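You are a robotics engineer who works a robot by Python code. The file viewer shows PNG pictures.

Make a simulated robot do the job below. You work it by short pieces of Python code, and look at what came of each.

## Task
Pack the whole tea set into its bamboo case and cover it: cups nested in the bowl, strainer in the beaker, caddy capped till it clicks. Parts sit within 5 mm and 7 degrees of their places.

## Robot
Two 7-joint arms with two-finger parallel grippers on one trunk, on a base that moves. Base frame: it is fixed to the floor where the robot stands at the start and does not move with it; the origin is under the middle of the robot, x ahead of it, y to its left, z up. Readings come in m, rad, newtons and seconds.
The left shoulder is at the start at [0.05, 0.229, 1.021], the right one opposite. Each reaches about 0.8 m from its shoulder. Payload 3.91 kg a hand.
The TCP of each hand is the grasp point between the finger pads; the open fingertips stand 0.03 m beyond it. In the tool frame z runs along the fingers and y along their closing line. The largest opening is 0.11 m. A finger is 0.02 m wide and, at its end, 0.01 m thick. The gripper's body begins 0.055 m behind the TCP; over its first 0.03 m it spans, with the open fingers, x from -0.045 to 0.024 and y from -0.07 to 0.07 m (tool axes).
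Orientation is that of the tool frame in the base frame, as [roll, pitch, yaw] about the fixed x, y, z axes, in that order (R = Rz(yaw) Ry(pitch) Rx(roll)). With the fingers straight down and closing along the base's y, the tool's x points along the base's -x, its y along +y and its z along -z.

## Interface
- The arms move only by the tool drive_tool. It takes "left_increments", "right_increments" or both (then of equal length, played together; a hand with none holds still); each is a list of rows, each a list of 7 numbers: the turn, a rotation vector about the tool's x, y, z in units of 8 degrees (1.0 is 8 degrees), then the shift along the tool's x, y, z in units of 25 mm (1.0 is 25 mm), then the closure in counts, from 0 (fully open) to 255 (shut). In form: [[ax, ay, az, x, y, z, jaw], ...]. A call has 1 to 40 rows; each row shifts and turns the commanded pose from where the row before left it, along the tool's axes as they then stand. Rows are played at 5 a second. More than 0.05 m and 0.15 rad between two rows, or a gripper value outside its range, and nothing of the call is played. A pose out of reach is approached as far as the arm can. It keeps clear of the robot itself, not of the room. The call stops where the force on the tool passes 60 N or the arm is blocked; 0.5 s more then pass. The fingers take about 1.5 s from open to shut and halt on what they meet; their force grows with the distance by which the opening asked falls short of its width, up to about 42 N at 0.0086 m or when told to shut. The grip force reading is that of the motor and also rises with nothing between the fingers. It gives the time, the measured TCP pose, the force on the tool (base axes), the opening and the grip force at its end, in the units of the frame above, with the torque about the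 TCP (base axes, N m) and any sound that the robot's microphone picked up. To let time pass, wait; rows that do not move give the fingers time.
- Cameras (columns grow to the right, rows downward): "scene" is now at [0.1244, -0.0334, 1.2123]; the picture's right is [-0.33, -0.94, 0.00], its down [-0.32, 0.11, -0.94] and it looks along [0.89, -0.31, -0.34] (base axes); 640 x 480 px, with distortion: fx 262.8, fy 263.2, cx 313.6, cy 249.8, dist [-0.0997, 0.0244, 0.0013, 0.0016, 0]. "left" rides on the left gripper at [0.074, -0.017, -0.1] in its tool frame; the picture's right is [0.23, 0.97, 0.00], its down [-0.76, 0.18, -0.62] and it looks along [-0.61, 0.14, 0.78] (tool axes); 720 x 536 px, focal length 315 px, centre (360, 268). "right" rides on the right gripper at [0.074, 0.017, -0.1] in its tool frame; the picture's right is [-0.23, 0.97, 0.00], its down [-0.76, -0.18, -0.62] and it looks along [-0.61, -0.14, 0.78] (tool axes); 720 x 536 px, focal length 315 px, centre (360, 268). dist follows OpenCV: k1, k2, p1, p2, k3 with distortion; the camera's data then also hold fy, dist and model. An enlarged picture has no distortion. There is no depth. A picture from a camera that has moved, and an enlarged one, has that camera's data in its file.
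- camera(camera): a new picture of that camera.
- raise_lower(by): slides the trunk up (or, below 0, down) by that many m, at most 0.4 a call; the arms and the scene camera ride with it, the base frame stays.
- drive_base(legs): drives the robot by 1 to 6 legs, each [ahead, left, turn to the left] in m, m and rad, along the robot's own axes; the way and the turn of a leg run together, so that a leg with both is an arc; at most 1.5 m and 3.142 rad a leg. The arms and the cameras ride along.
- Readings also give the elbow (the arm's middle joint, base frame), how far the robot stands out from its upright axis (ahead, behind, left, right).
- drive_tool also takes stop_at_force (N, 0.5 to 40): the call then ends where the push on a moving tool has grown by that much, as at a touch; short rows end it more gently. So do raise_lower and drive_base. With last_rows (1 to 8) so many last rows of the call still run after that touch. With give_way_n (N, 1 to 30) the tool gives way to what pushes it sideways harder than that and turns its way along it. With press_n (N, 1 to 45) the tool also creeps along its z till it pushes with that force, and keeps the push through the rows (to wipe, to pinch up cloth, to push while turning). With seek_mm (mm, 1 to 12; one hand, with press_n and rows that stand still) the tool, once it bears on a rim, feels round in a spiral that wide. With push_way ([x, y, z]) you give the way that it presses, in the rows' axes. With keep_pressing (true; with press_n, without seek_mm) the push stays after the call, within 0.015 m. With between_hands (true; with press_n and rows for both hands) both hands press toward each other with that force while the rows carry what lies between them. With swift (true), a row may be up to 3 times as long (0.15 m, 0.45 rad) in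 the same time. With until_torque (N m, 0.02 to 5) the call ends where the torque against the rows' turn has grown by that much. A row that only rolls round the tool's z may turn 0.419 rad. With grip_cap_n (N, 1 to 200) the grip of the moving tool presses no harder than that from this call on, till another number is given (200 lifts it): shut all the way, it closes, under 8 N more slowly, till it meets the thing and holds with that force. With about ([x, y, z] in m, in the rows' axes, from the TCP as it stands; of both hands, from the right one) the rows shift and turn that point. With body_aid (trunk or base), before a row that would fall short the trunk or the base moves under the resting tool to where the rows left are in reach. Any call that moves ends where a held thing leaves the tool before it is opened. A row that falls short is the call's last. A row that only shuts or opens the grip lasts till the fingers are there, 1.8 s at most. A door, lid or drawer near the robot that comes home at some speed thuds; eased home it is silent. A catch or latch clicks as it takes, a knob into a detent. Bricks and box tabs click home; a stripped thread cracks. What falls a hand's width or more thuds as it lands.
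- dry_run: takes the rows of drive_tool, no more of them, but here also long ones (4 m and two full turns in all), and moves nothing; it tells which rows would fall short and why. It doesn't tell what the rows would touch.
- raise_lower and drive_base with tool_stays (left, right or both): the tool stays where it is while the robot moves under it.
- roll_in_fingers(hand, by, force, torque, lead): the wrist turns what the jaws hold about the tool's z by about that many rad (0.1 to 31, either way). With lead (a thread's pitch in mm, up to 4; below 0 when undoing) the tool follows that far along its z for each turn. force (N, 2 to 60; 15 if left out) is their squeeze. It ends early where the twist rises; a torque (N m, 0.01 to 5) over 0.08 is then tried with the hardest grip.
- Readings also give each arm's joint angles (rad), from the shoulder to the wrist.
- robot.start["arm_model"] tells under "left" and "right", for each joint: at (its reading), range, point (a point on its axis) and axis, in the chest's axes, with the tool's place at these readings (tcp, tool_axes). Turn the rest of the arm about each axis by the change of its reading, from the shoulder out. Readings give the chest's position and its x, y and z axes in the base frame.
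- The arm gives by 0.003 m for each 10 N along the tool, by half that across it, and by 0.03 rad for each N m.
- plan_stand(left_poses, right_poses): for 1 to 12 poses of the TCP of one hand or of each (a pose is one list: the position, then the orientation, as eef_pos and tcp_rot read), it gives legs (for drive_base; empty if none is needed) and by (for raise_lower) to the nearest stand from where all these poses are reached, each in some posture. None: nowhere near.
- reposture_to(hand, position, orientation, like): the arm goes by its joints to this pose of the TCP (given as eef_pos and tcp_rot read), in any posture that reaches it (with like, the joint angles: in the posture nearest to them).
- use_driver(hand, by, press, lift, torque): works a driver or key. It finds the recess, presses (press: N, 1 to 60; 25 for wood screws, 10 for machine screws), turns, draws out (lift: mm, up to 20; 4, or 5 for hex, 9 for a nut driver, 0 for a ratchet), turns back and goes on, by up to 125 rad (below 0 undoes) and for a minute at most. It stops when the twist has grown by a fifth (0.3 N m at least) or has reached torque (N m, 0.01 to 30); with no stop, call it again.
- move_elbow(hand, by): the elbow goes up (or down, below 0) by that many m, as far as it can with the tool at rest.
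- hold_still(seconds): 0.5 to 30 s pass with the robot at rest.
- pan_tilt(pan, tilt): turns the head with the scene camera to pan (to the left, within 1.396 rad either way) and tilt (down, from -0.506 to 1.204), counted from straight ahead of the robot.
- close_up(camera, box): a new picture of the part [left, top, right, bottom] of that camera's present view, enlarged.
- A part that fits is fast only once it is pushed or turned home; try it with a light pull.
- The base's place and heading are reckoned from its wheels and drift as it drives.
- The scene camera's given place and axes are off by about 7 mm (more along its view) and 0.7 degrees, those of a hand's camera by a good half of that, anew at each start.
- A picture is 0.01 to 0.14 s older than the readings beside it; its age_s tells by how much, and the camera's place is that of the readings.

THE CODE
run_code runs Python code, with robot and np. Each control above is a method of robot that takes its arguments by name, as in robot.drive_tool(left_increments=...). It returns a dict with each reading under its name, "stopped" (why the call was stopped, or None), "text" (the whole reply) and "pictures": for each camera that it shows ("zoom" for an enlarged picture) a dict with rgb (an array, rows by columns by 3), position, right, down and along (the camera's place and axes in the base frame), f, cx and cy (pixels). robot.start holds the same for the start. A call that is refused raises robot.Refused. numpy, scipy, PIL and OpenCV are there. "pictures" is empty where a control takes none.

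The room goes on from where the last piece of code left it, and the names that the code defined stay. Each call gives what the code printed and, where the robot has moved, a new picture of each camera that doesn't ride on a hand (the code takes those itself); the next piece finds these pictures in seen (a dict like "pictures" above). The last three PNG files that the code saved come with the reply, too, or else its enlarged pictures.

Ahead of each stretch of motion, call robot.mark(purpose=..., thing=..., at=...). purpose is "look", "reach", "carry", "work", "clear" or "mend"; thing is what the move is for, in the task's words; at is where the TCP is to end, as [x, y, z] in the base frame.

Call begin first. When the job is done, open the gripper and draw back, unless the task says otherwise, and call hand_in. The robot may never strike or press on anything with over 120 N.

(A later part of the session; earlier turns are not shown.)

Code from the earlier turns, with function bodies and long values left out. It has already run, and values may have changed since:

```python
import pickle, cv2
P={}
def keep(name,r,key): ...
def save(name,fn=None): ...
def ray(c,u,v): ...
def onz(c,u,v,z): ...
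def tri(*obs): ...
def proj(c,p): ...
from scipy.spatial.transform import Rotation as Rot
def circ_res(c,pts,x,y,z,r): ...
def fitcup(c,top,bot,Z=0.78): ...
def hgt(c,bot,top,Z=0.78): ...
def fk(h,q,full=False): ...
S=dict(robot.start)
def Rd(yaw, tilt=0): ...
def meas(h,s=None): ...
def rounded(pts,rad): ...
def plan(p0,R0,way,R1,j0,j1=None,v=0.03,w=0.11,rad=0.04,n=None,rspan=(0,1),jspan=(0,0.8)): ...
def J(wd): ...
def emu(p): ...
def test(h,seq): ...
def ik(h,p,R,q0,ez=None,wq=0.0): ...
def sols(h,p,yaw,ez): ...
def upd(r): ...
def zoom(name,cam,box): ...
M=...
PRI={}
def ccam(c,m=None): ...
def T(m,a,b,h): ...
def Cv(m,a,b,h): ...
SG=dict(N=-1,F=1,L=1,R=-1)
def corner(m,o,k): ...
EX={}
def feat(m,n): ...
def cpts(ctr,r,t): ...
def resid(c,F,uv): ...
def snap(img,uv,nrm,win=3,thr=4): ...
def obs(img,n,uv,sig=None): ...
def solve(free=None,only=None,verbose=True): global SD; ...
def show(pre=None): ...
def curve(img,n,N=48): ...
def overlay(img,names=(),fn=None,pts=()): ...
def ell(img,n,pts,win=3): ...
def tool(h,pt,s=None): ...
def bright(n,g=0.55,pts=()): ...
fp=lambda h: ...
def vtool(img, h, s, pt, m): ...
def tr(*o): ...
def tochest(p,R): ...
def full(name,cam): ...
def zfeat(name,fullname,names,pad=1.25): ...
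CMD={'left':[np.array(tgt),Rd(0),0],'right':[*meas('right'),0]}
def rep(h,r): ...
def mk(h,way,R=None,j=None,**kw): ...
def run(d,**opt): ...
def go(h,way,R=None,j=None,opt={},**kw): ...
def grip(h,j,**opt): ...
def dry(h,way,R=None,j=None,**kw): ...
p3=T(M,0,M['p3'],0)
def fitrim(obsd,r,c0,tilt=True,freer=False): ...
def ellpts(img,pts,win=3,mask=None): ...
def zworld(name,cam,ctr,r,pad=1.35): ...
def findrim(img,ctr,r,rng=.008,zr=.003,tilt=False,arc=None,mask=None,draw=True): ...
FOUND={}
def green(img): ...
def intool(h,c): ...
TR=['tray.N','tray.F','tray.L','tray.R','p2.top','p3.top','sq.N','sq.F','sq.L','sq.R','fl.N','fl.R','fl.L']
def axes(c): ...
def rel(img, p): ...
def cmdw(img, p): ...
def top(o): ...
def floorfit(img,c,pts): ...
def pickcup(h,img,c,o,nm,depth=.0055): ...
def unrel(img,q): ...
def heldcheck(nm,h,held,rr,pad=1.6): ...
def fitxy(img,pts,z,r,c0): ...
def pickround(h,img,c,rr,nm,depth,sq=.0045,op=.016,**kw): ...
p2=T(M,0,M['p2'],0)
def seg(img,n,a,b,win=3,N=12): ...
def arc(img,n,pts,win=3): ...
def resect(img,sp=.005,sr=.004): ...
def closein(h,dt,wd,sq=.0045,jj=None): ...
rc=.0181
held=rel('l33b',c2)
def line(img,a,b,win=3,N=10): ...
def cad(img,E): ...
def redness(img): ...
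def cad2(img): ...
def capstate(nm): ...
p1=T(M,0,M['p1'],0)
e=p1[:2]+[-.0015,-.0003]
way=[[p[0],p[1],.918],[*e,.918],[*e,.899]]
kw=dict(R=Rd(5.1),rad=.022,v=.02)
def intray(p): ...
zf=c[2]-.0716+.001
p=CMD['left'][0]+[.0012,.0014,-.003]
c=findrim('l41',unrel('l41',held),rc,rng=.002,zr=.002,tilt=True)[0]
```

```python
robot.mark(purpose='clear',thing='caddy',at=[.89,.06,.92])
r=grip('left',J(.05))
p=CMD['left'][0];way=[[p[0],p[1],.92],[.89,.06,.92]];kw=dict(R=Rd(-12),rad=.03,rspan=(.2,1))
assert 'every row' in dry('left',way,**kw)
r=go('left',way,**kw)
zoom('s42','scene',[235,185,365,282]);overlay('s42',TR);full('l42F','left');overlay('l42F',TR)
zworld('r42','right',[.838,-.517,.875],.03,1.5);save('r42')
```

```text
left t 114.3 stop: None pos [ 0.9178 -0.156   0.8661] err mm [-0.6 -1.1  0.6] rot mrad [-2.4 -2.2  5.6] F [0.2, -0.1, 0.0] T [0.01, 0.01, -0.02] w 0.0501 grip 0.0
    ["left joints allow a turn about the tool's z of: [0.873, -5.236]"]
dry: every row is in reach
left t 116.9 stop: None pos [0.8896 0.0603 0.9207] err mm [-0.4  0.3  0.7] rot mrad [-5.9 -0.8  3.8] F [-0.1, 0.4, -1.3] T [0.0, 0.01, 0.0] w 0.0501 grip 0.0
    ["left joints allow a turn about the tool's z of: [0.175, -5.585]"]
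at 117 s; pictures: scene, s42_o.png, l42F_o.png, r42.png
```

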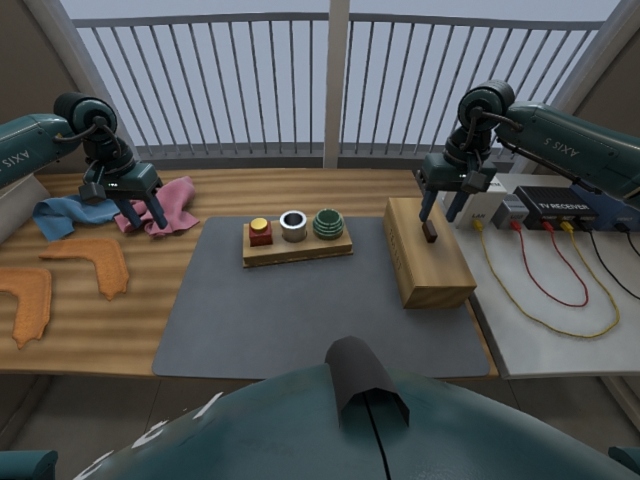

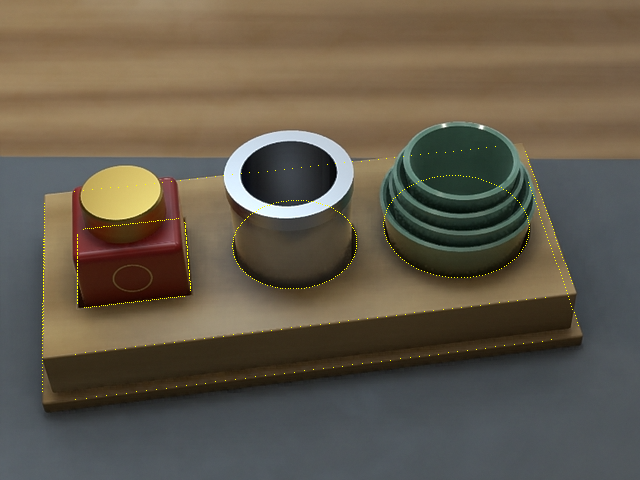

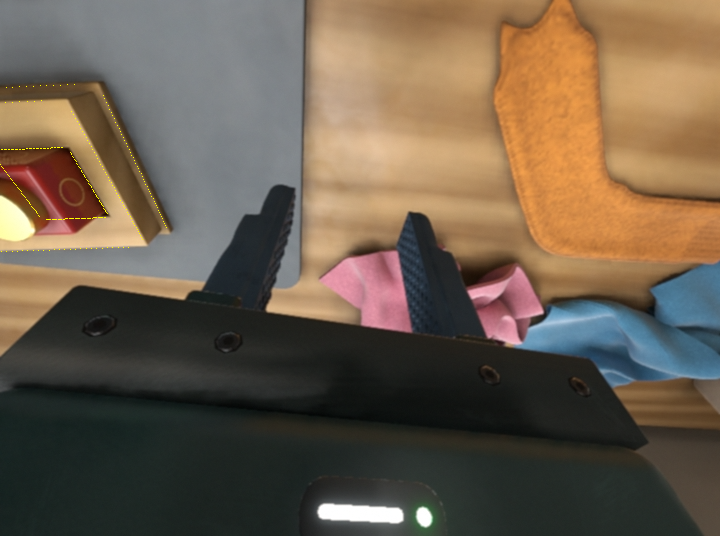

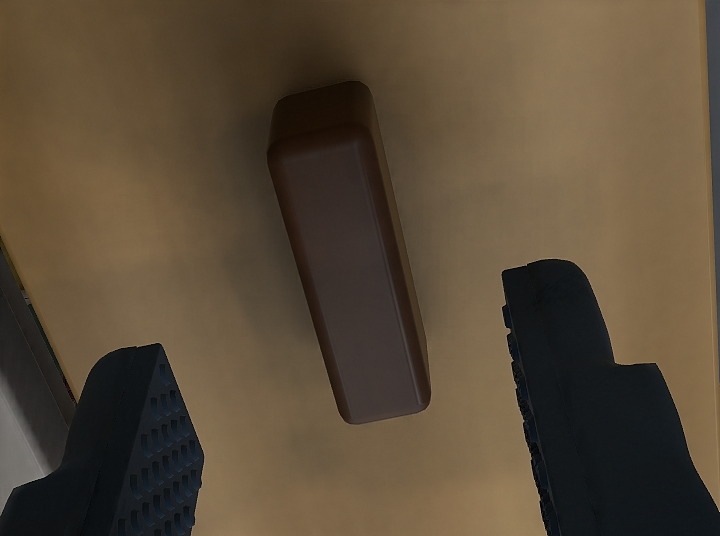

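```python
zworld('s43a','scene',p2+[0,0,.07],.03);zworld('s43b','scene',p3+[0,0,.07],.04);zworld('s43c','scene',p1+[0,0,.07],.03)
for img,pc,z,r_ in [('s43a',p2,.8465,.0301),('s43b',p3,.8455,.0274),('s43c',p1,.8467,rc)]:
    c_=findrim(img,[pc[0],pc[1],z],r_,rng=.005,zr=0,tilt=True,draw=False)[0];print('  offset mm',((fitxy(img,FOUND[img],z,r_,c_)-pc)[:2]*1000).round(1))
zoom('r43','right',[540,100,720,234]);save('r43');save('s43a')
cc=ccam('r42');K=np.array([onz(cc,*p,.873) for p in [(264,138),(369,120),(433,409),(341,428)]]);print(K,K.mean(0),rel('r42',K.mean(0)))
for e in [((455,5),(462,290)),((180,5),(275,215))]:
    u=np.array([onz(ccam('r42F'),*p,.851) for p in line('r42F',*e)]);dd=u[-1]-u[0];print(np.degrees(np.arctan2(dd[1],dd[0])),rel('r42F',u[0]),rel('r42F',u[-1]))
```

```text
s43a rim [ 0.9235 -0.2345  0.8464] [ 0.  -0.1] 0.0301 0.08 n 72
fitxy [ 0.9234 -0.2345] 0.2
  offset mm [0.3 0.4]
s43b rim [ 0.9223 -0.3152  0.8482] [ 0.1 -0. ] 0.0274 0.17 n 72
fitxy [ 0.9253 -0.3158] 1.04
  offset mm [-2.2  0. ]
s43c rim [ 0.9192 -0.1571  0.8457] [-0.1 -0.1] 0.0181 0.08 n 72
fitxy [ 0.9181 -0.1573] 0.23
  offset mm [-0.6 -1.2]
[[ 0.812  -0.5223  0.873 ]
 [ 0.8146 -0.5073  0.873 ]
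 [ 0.8641 -0.5132  0.873 ]
 [ 0.8625 -0.5292  0.873 ]] [ 0.8383 -0.518   0.873 ] [-0.0019  0.001   0.0582]
-6.720970254760494 [0.0655 0.0606 0.08  ] [-0.0642  0.0604  0.0802]
-6.703567966808954 [ 0.0944 -0.0592  0.0801] [-0.0029 -0.0592  0.0803]
at 117 s; pictures: r43.png, s43a.png
```

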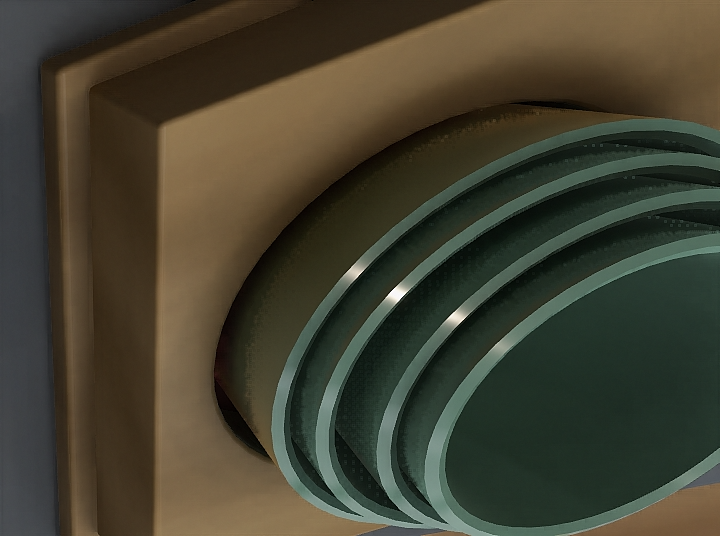

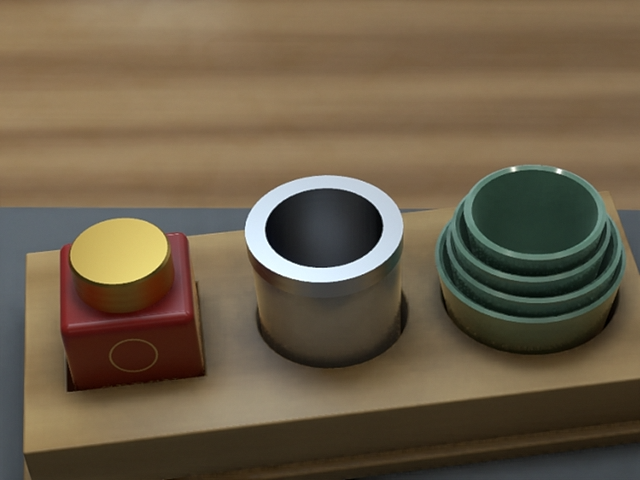

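```python
obs('r43','tray.NR',(160,125));obs('r43','fl.NR',(54,68));seg('r43','tray.N',(160,125),(487,0));seg('r43','tray.R',(160,125),(153,535));arc('r43','p3.top',[(250,455),(222,412),(214,365),(230,305),(275,240),(340,180),(420,128),(490,104),(540,100)])
resect('r43',.003,.003)
for nm,r_,z,pts in [('bowl',.0381,.8197,[(300,495),(277,460),(271,415),(293,345),(345,272),(420,205),(510,148),(590,120),(650,117)]),('L',.0345,.8295,[(345,510),(322,480),(315,438),(338,365),(390,292),(460,230),(550,177),(630,154),(690,152)]),('M',.0312,.8382,[(405,518),(383,490),(376,450),(398,378),(447,313),(520,253),(600,208),(680,186)]),('S',.0274,.8462,[(445,525),(428,497),(423,465),(444,402),(490,346),(560,290),(640,246),(710,229)])]:
    o=arc('r43',None,pts);a=fitrim({'r43':o},r_,[p3[0],p3[1],z],False)[0];print(nm,((a-p3)*1000).round(1),((fitxy('r43',o,z,r_,a)-p3)*1000).round(1))
robot.mark(purpose='reach',thing='cover',at=[.838,-.517,.885])
p=CMD['right'][0]+CMD['right'][1].apply([-.0017,.0007,.0455])
r=go('right',[p],j=J(.036),v=.015)
zworld('r44','right',[.838,-.517,.875],.03,1.5);save('r44');save('r44F')
```

```text
worst [(1.3, 'r43', 'fl.NR'), (1.2, 'r43', 'tray.NR'), (1.2, 'r43', 'p3.top'), (0.5, 'r43', 'tray.N'), (0.4, 'r43', 'tray.R')]
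['3.3(0.8)', '-0.2(0.9)', '2.7(1.0)', '-0.1(2.6)', '0.6(2.4)', '-2.2(2.1)']
fitxy [ 0.9274 -0.3142] 0.46
bowl [ 0.1  1.7 52.1] [-0.1  1.6 52.3]
fitxy [ 0.9255 -0.3166] 0.34
L [-1.3 -0.1 61. ] [-1.9 -0.8 62.1]
fitxy [ 0.9241 -0.3154] 0.1
M [-4.2 -0.5 72.1] [-3.4  0.4 70.8]
fitxy [ 0.9241 -0.317 ] 0.91
S [-4.5 -2.3 80.3] [-3.3 -1.2 78.8]
right t 118.1 stop: None pos [ 0.8371 -0.5162  0.8854] err mm [-1.2  0.3 -1.1] rot mrad [-3.9 -2.6 -2.4] F [0.4, 0.0, 0.7] T [0.05, 0.0, 0.0] w 0.036 grip 0.0
    ["right joints allow a turn about the tool's z of: [5.411, -0.524]"]
at 118 s; pictures: scene, r44.png, r44F.png
```

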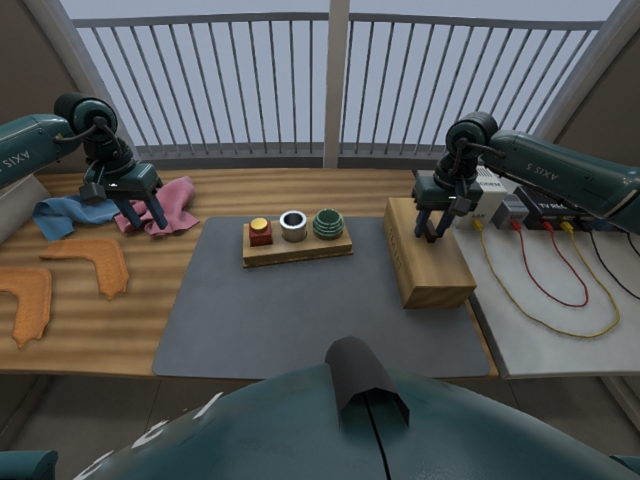

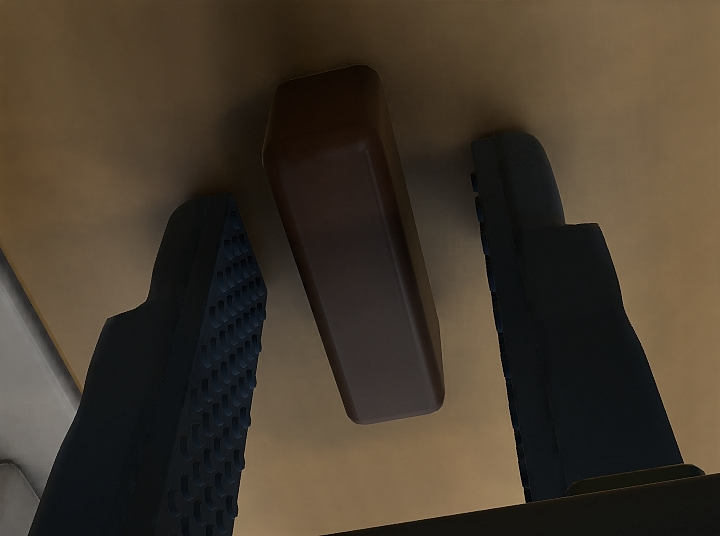

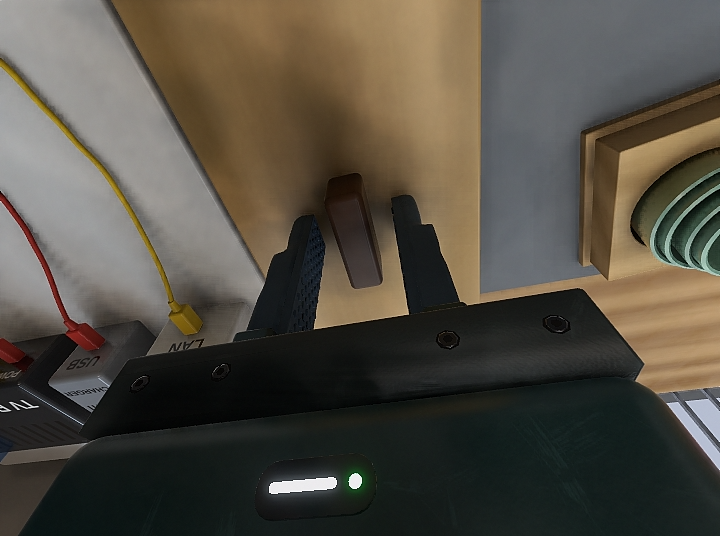

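```python
for nm,r_,x,y,z in [('B',.0381,0,1,.8197),('L',.0345,-1.5,0,.8295),('M',.0312,-3.4,0,.8382),('S',.0274,-3.3,-.5,.8462)]:
    M['n'+nm+'x'],M['n'+nm+'y'],M['n'+nm+'z']=x/1e3,y/1e3,z
    EX['n'+nm]=lambda m,nm=nm,r_=r_:('c',np.array([p3[0]+m['n'+nm+'x'],p3[1]+m['n'+nm+'y'],m['n'+nm+'z']]),r_)
for nm,pts in [('B',[(300,495),(277,460),(271,415),(293,345),(345,272),(420,205),(510,148),(590,120),(650,117)]),('L',[(345,510),(322,480),(315,438),(338,365),(390,292),(460,230),(550,177),(630,154),(690,152)]),('M',[(405,518),(383,490),(376,450),(398,378),(447,313),(520,253),(600,208),(680,186)]),('S',[(445,525),(428,497),(423,465),(444,402),(490,346),(560,290),(640,246),(710,229)])]: arc('r43','n'+nm,pts)
arc('r22b','nM',[(203,268),(208,225),(240,172),(290,138),(350,126),(410,138),(462,177),(490,225),(496,265)],2)
arc('r22b','nL',[(196,250),(203,205),(238,150),(290,115),(352,103),(415,115),(470,155),(503,208),(511,250)],2)
arc('r22b','nB',[(192,280),(187,235),(197,178),(232,120),(288,82),(355,69),(425,83),(482,125),(515,180),(524,232),(517,280)],2)
arc('r22b','p3.top',[(290,79),(320,66),(360,61),(400,66),(435,80)],2);seg('r22b','tray.N',(0,22),(188,340));seg('r22b','fl.F',(556,0),(623,272));arc('r22b','p2.top',[(160,5),(185,14),(215,17),(245,13),(268,5)])
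def crop(img,name,box,k=4):
    c=dict(P[img]);x0,y0,x1,y1=box;c['rgb']=cv2.resize(c['rgb'][y0:y1,x0:x1],None,fx=k,fy=k,interpolation=cv2.INTER_CUBIC);c['f']*=k;c['cx']=(c['cx']-x0)*k;c['cy']=(c['cy']-y0)*k;P[name]=c
crop('r24F','r24k',(480,70,720,270),3)
zoom('r44s','right',[570,120,720,300]);zoom('s44','scene',[275,185,382,265])
save('r24k');save('r44s');overlay('s44',TR)
```

```text
at 118 s; pictures: r24k.png, r44s.png, s44_o.png
```

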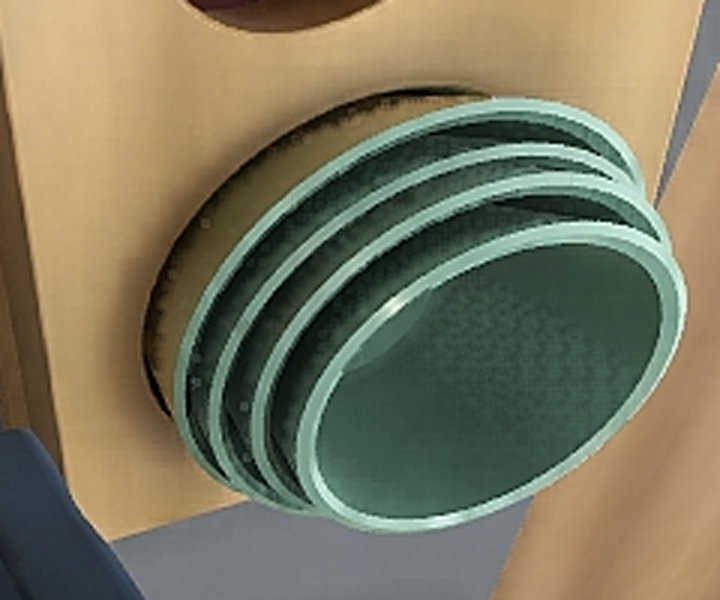

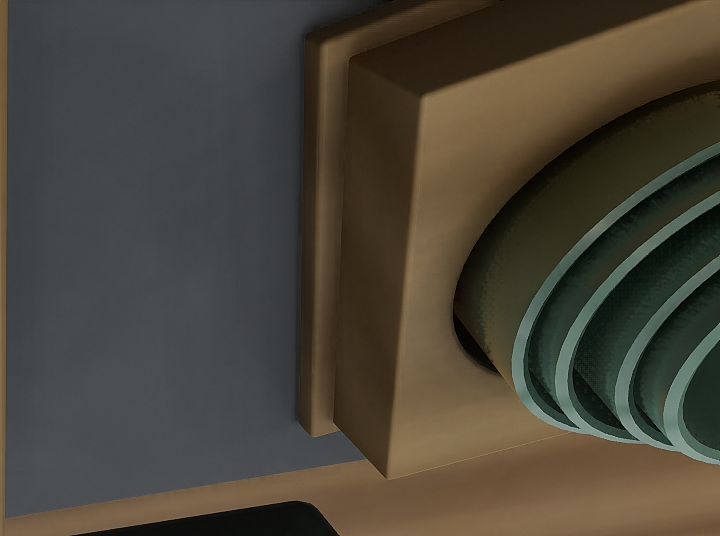

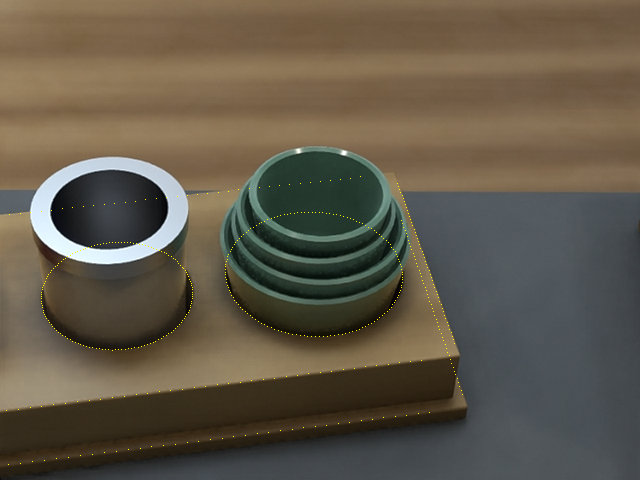

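```python
arc('r24k','nB',[(215,480),(185,445),(173,392),(192,315),(245,232),(325,162),(420,113),(510,97),(580,108),(625,145),(643,188)])
arc('r24k','nL',[(245,493),(217,460),(207,415),(226,345),(275,272),(355,200),(445,157),(525,143),(590,151),(630,175)])
arc('r24k','nM',[(285,503),(259,470),(250,425),(268,360),(315,292),(390,228),(475,186),(550,173),(610,183),(655,215)])
ell('r24k','nS',[(295,440),(686,305),(575,221),(405,533),(385,297),(610,442),(660,248),(325,510),(480,240),(510,507)])
arc('r24k','p3.top',[(165,412),(148,385),(141,340),(160,268),(215,188),(290,127),(370,94),(430,87),(480,92)]);arc('r24k','p2.top',[(195,8),(225,25),(275,33),(330,23),(372,4)]);seg('r24k','tray.N',(2,55),(75,500));seg('r24k','tray.F',(706,5),(657,200));seg('r24k','tray.R',(112,541),(245,503))
arc('r44s','nB',[(545,423),(520,398),(511,365),(527,310),(575,245),(640,188),(712,145)]);arc('r44s','nL',[(585,432),(562,410),(554,378),(572,325),(618,265),(670,220),(712,193)]);arc('r44s','nM',[(640,441),(620,420),(614,395),(630,347),(672,297),(712,262)]);arc('r44s','nS',[(705,460),(675,445),(662,412),(678,368),(712,328)])
obs('r44s','tray.NR',(421,96));obs('r44s','tray.FR',(387,479));obs('r44s','fl.FR',(312,437));arc('r44s','p3.top',[(485,368),(461,347),(452,312),(470,255),(520,187),(590,130),(660,94),(710,81)])
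ell('s44','nS',[(249,193),(392,196),(318,146),(322,242),(270,160),(372,229),(370,161),(271,228)],2)
arc('s44','nM',[(239,215),(250,236),(280,258),(320,266),(360,258),(388,238),(398,218)],2);arc('s44','nL',[(231,232),(244,255),(277,278),(320,286),(362,278),(393,255),(405,232)],2);arc('s44','nB',[(219,243),(234,271),(270,295),(315,303),(362,294),(396,270),(409,243)],2)
obs('s44','tray.NR',(461,356));obs('s44','tray.FR',(394,172));seg('s44','tray.N',(0,410),(461,356));arc('s44','p3.top',[(229,290),(245,313),(280,332),(316,337),(352,331),(386,311),(401,288)],2)
vids={P[i]['vid'] for i in['r43','r22b','r24k','r44s','s44']};ks=[f"v{v}{i}" for v in vids for i in range(6)]
for k in ks: PRI[k]=(0,.001 if 'scene' in k else .003)
solve(ks+['n'+a+b for a in 'BLMS' for b in 'xyz'],only=lambda k:P[k[0]]['vid'] in vids);show(['nB','nL','nM','nS'])
```

```text
worst [(2.6, 'r43', 'nS'), (2.3, 's44', 'nB'), (2.2, 'r22b', 'p3.top'), (2.1, 'r43', 'fl.NR'), (2.0, 'r43', 'nM'), (1.8, 'r43', 'nL')]
nBx=-0.8(0.1), nBy=0.6(0.1), nBz=821.0(0.1), nLx=-1.4(0.1), nLy=-0.2(0.1), nLz=828.8(0.1), nMx=-1.7(0.1), nMy=1.3(0.1), nMz=837.0(0.1), nSx=-1.5(0.1), nSy=0.2(0.1), nSz=844.6(0.1)
at 118 s; pictures: none, as the robot has not moved
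```

```python
YC=np.degrees(M['ta'])-90+.1
p=CMD['right'][0];e=[M['tx']-.0022,M['ty']];way=[[p[0],p[1],.988],[*e,.988],[*e,.974]];kw=dict(R=Rd(YC),rad=.02,rspan=(.23,.96),v=.024,w=.09)
assert 'every row' in dry('right',way+[[*e,.89]],**{**kw,'rspan':(.19,.8)})
r=grip('right',255)
assert .012<S['right_gripper_width']<.019
zoom('r45a','right',[60,0,560,372])
robot.mark(purpose='carry',thing='cover',at=[float(e[0]),float(e[1]),.892])
r=go('right',way,**kw)
zoom('s46','scene',[215,150,385,278]);overlay('s46',TR);full('l46F','left');overlay('l46F',TR);full('r46F','right');save('r46F')
```

```text
dry: every row is in reach
right t 118.8 stop: None pos [ 0.8372 -0.5162  0.8852] err mm [-1.1  0.3 -1.3] rot mrad [-3.9 -2.6 -2.4] F [1.1, -0.1, 0.3] T [0.01, -0.01, -0.03] w 0.0154 grip 42.1
    ["right joints allow a turn about the tool's z of: [5.411, -0.524]"]
right t 124.7 stop: None pos [ 0.9205 -0.2379  0.9717] err mm [-0.5  0.1 -2.3] rot mrad [-5.7 -4.9 -2.3] F [-0.2, 0.3, -3.0] T [-0.01, 0.02, -0.02] w 0.0153 grip 42.1
    ["right joints allow a turn about the tool's z of: [3.84, -2.094]"]
at 125 s; pictures: scene, s46_o.png, l46F_o.png, r46F.png
```

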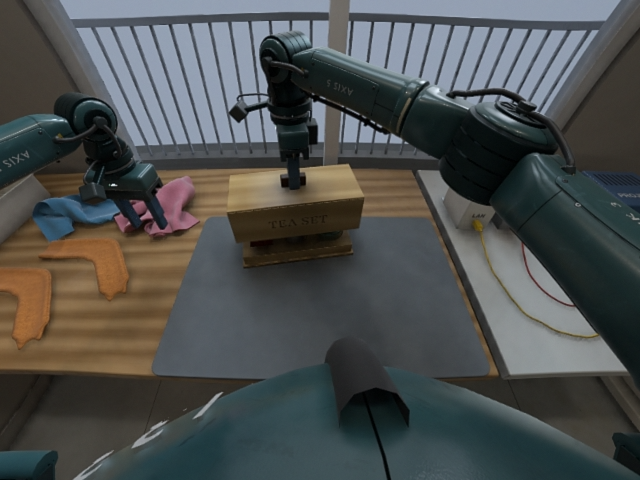

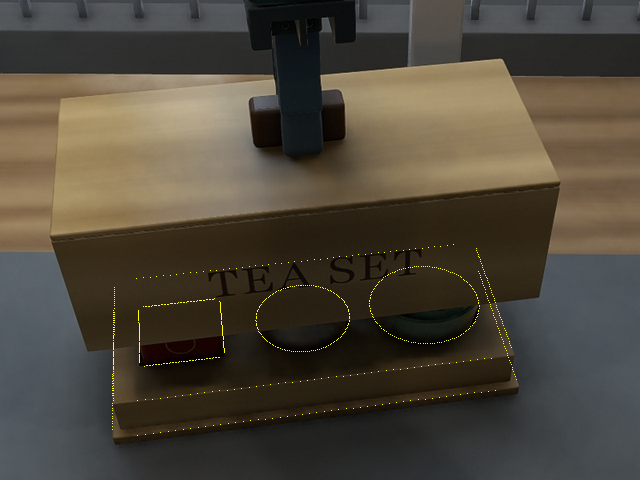

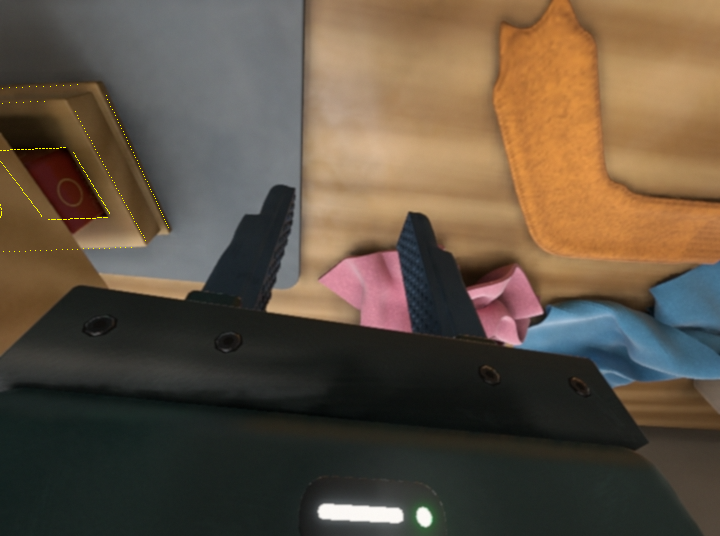

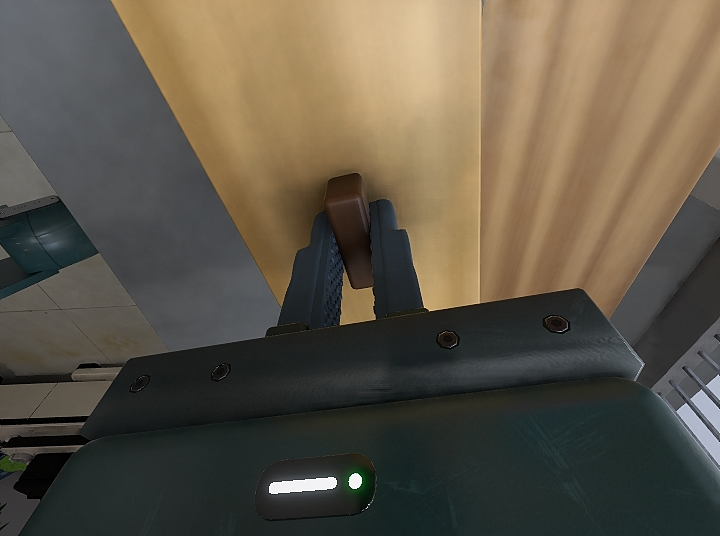

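```python
M.update(kx=0,ky=0,kz=.087,k3=0,k4=0,k5=0)
def kc(m,k,topf):
    v=Rot.from_rotvec([m['k3'],m['k4'],m['k5']]).apply([SG[k[0]]*m['cW']/2,SG[k[1]]*m['cL']/2,m['cH']*topf])+[m['kx'],m['ky'],m['kz']];return T(m,*v)
for k in['NL','NR','FL','FR']:
    EX['Kv'+k]=lambda m,k=k:('s',kc(m,k,0),kc(m,k,1))
for n_,e_ in dict(N=('NL','NR'),F=('FL','FR'),L=('NL','FL'),R=('NR','FR')).items():
    EX['Kt'+n_]=lambda m,e_=e_:('s',kc(m,e_[0],1),kc(m,e_[1],1));EX['Kb'+n_]=lambda m,e_=e_:('s',kc(m,e_[0],0),kc(m,e_[1],0))
seg('s46','KtF',(61,99),(501,58));seg('s46','KtL',(61,99),(50,236));seg('s46','KtR',(501,58),(560,182));seg('s46','KvNL',(50,236),(87,352));seg('s46','KvNR',(560,182),(538,298));seg('s46','KbN',(87,352),(538,298))
seg('s46','tray.N',(113,404),(513,354));obs('s46','fl.NR',(519,387),1.5);obs('s46','flb.NL',(114,444),1.5)
zoom('l46','left',[0,65,310,296]);overlay('l46',TR+['KbL','KvFL','KbN'])
KS=['kx','ky','kz','k3','k4','k5']
vids={P['s46']['vid']};solve(KS+[f"v{v}{i}" for v in vids for i in range(6)],only=lambda k:P[k[0]]['vid'] in vids);show(KS);overlay('s46')
```

```text
worst [(1.0, 's46', 'tray.N'), (0.6, 's46', 'KvNL'), (0.6, 's46', 'KtL'), (0.3, 's46', 'KvNR'), (0.3, 's46', 'KtR'), (0.3, 's46', 'KtF')]
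kx=1.2(0.6), ky=-2.1(0.6), kz=86.9(0.5), k3=-5.2(3.3), k4=-22.0(5.9), k5=2.9(3.6)
at 125 s; pictures: l46_o.png, s46_o.png
```

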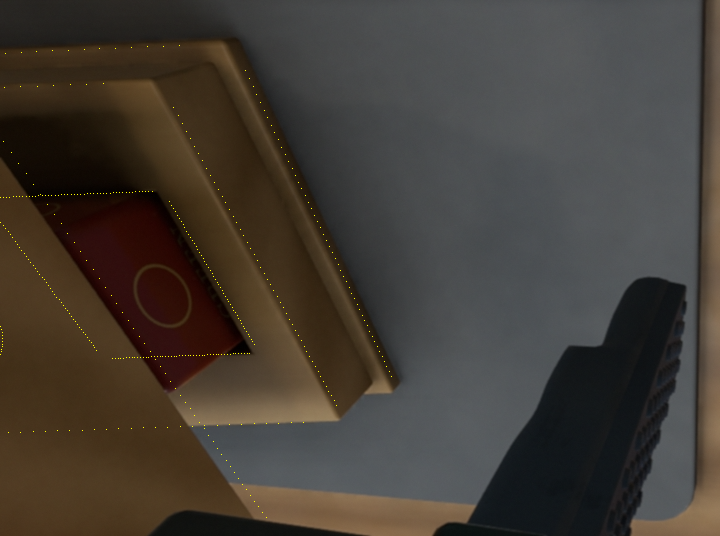

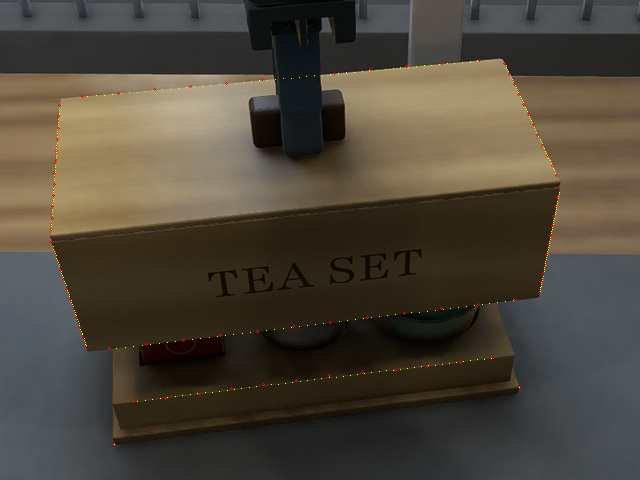

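```python
r=go('right',[CMD['right'][0]+[-.0003,.0015,-.047]],v=.01,opt=dict(stop_at_force=3))
M.update(kx=0,ky=0,kz=.040,k3=0,k4=0,k5=0)
KE=['KtF','KtL','KtR','KvNL','KvNR','KbN']
zoom('s47','scene',[222,168,375,283]);overlay('s47',KE+['fl.N']);zoom('l47','left',[0,65,310,296]);overlay('l47',['KbL','KvFL','KbN','KvNL','fl.L','tray.L'])
```

```text
right t 127.2 stop: None pos [ 0.9204 -0.2378  0.9267] err mm [-0.3 -1.3 -0.3] rot mrad [-5.7 -4.9 -2.3] F [-0.2, -0.1, -2.3] T [-0.01, 0.01, 0.03] w 0.0153 grip 41.7
    ["right joints allow a turn about the tool's z of: [3.84, -2.094]"]
at 127 s; pictures: scene, s47_o.png, l47_o.png
```

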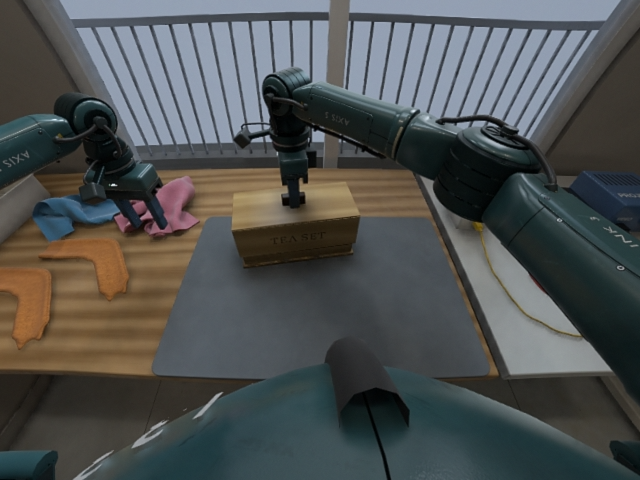

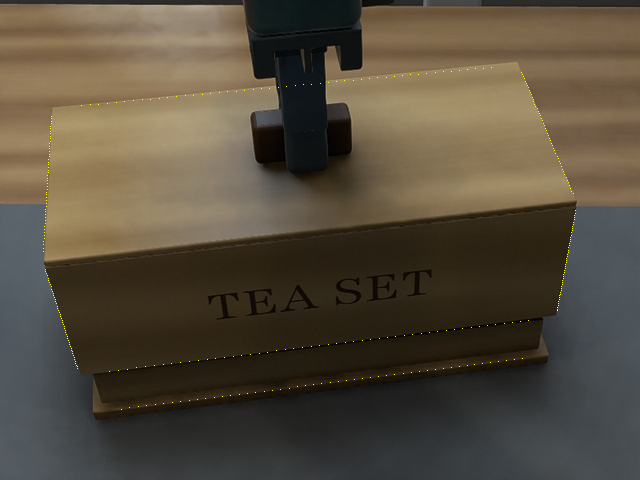

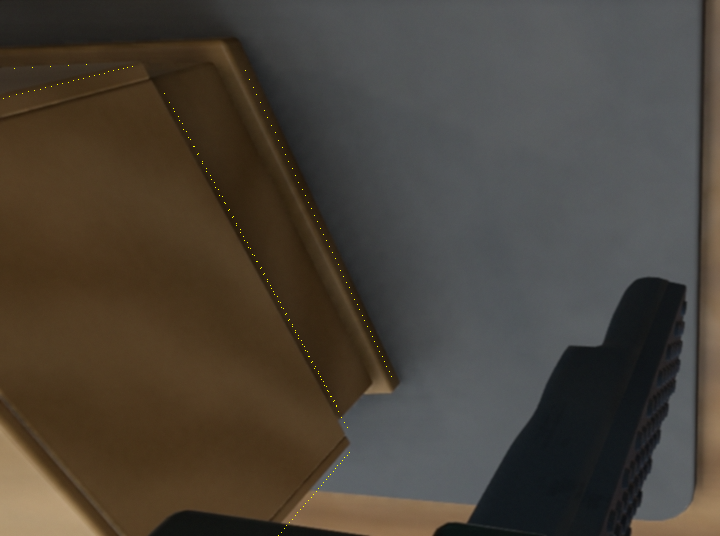

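```python
seg('s47','KtF',(52,107),(517,62));seg('s47','KtL',(52,107),(43,263));seg('s47','KtR',(517,62),(578,201));seg('s47','KvNL',(43,263),(78,374));seg('s47','KvNR',(578,201),(556,315));seg('s47','KbN',(78,374),(556,315))
obs('s47','fl.NR',(550,354),1.5);obs('s47','flb.NL',(95,419),1.5);obs('s47','flb.NR',(548,362),1.5);seg('s47','flb.N',(95,419),(548,362))
seg('l47','KvNL',(0,97),(143,63));seg('l47','KbL',(143,63),(351,442));seg('l47','KvFL',(351,442),(282,523))
obs('l47','fl.FL',(391,393),1.5);obs('l47','flb.FL',(400,382),1.5);obs('l47','flb.NL',(236,39),1.5);obs('l47','fl.NL',(224,43),2);seg('l47','flb.N',(0,47),(236,39));seg('l47','flb.L',(236,39),(400,382))
vids={P['s47']['vid'],P['l47']['vid']}
for i in range(3): PRI[f"v{P['l47']['vid']}{i}"]=(0,.002)
solve(KS+[f"v{v}{i}" for v in vids for i in range(6)],only=lambda k:P[k[0]]['vid'] in vids);show(KS);overlay('l47')
print('wall',intray(onz(ccam('l47'),150,78,M['Z']+M['kz']))-intray(onz(ccam('l47'),143,63,M['Z']+M['kz'])))
```

```text
worst [(2.4, 'l47', 'fl.FL'), (1.8, 'l47', 'flb.NL'), (1.4, 's47', 'fl.NR'), (0.8, 's47', 'KtF'), (0.7, 's47', 'flb.NR'), (0.7, 's47', 'KtL')]
kx=1.2(0.3), ky=-0.0(0.3), kz=40.3(0.4), k3=-4.7(2.7), k4=-11.1(3.2), k5=3.6(1.9)
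wall [ 0.0034 -0.0003  0.    ]
at 127 s; pictures: l47_o.png
```

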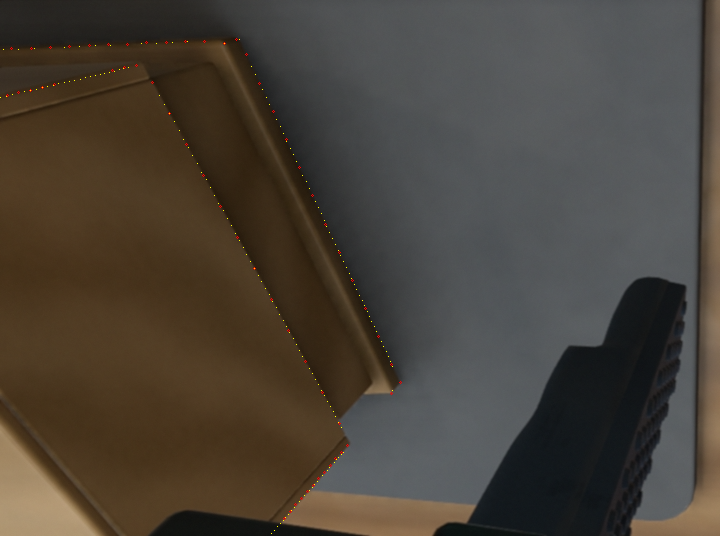

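```python
p=CMD['right'][0]+[-.0012,0,-.003]
r=go('right',[p,p+[0,0,-.032]],R=Rd(YC-.12),rspan=(0,.15),v=.005,rad=.002,opt=dict(stop_at_force=5))
M.update(kx=0,ky=0,kz=.0065,k3=0,k4=0,k5=0)
zoom('s48','scene',[222,168,375,283]);overlay('s48',KE+['flb.N']);zoom('l48','left',[0,65,310,296]);overlay('l48',['KbL','KvFL','KbN','KvNL'])
```

```text
right t 129.7 stop: stopped in row 9 (right hand): the force on the tool changed by as much as was asked; the commanded pose now lies on the row's line, as far along as the tool got pos [ 0.9193 -0.2365  0.893 ] err mm [-0.2 -0.   1. ] rot mrad [-3.1  2.4 -0.2] F [-0.7, -0.2, -2.5] T [0.04, -0.01, -0.02] w 0.0153 grip 41.7
    ["right joints allow a turn about the tool's z of: [3.84, -2.094]", "stopped in row 9 (right hand): the force on the tool changed by as much as was asked; the commanded pose now lies on the row's line, as far along as the tool got"]
at 130 s; pictures: scene, s48_o.png, l48_o.png
```

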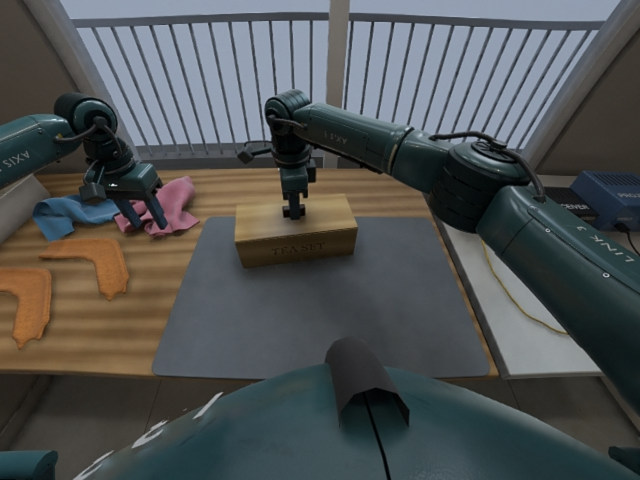

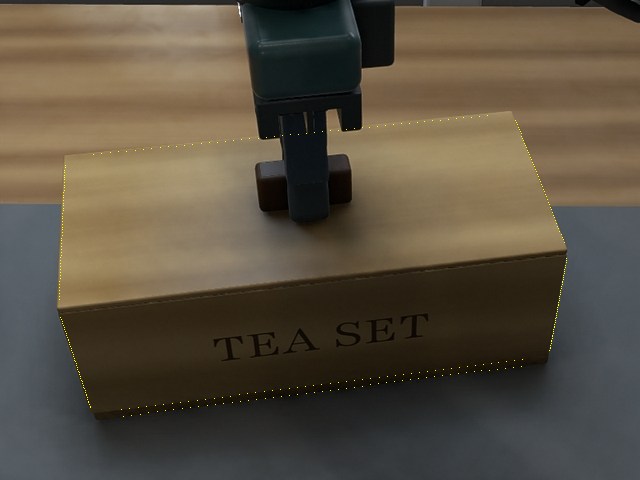

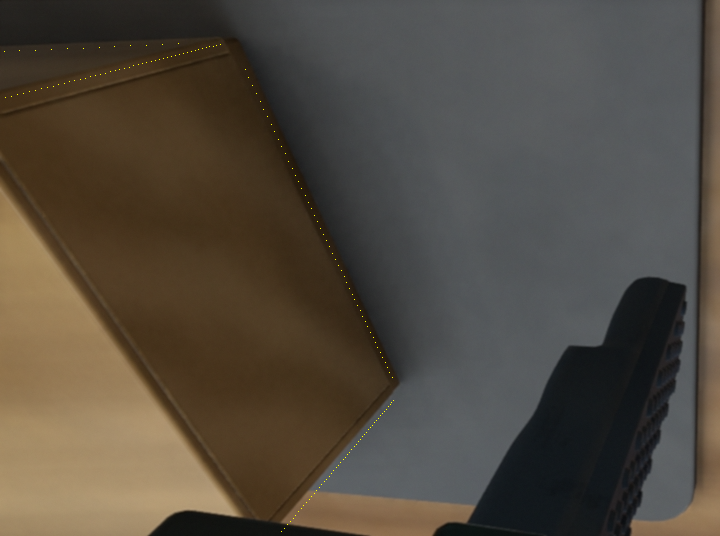

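```python
robot.mark(purpose='clear',thing='cover',at=[.78,-.44,1.0])
r=grip('right',J(.036))
p=CMD['right'][0];way=[[p[0],p[1],.985],[.78,-.44,1.0]];kw=dict(j=0,rad=.04,jspan=(.15,.9))
assert 'every row' in dry('right',way,**kw)
r=go('right',way,**kw)
zoom('s49','scene',[222,168,375,283]);zoom('l49','left',[0,65,310,296]);bright('l49',.6)
for n_ in KE+['flb.N']:
    uv,nn=curve('s49',n_);obs('s49',n_,snap('s49',uv,nn,3,2))
obs('s49','flb.NL',(95,419),1.5);obs('s49','flb.NR',(548,362),1.5)
vids={P['s49']['vid']};solve(KS+[f"v{v}{i}" for v in vids for i in range(6)],only=lambda k:P[k[0]]['vid'] in vids);show(KS);bright('s49',.7)
```

```text
right t 130.6 stop: None pos [ 0.9194 -0.2365  0.8931] err mm [0.1 0.  0.1] rot mrad [-3.1  2.4 -0.2] F [1.1, -0.4, 0.3] T [-0.03, 0.0, -0.01] w 0.0353 grip 0.1
    ["right joints allow a turn about the tool's z of: [3.84, -2.094]"]
dry: every row is in reach
right t 133.9 stop: None pos [ 0.7799 -0.4403  1.0033] err mm [-0.1 -0.3  3.3] rot mrad [-1.1  1.5  1.8] F [0.7, 1.0, 0.0] T [0.04, 0.0, 0.02] w 0.1096 grip 0.1
    ["right joints allow a turn about the tool's z of: [3.665, -2.269]"]
worst [(0.9, 's49', 'flb.NR'), (0.9, 's49', 'KbN'), (0.7, 's49', 'flb.NL'), (0.6, 's49', 'KtL'), (0.4, 's49', 'KvNL'), (0.4, 's49', 'KtR')]
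kx=0.3(0.6), ky=1.1(0.6), kz=7.8(0.5), k3=0.0(4.0), k4=-10.9(7.9), k5=2.0(3.7)
at 134 s; pictures: scene, l49_b.png, s49_b.png
```

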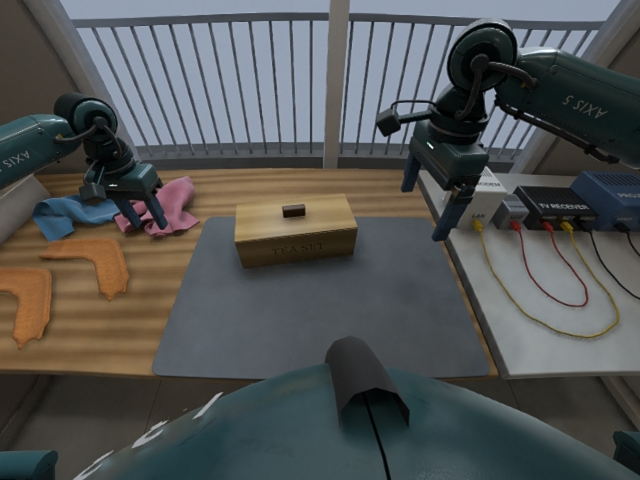

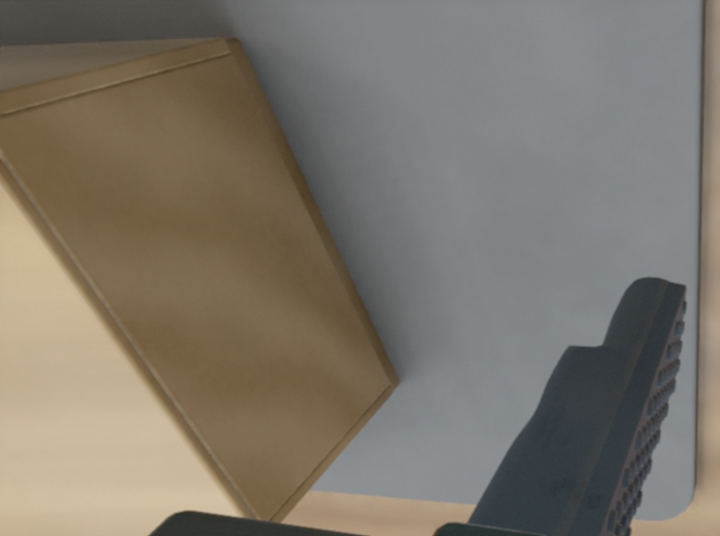

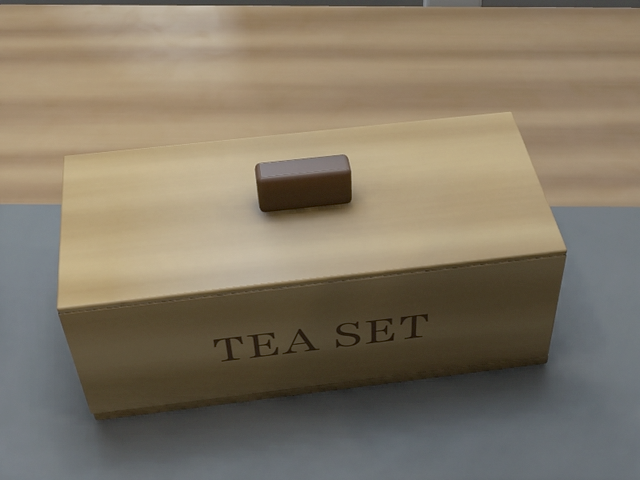

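Request:
hand_in()

```text
Handed in.
```

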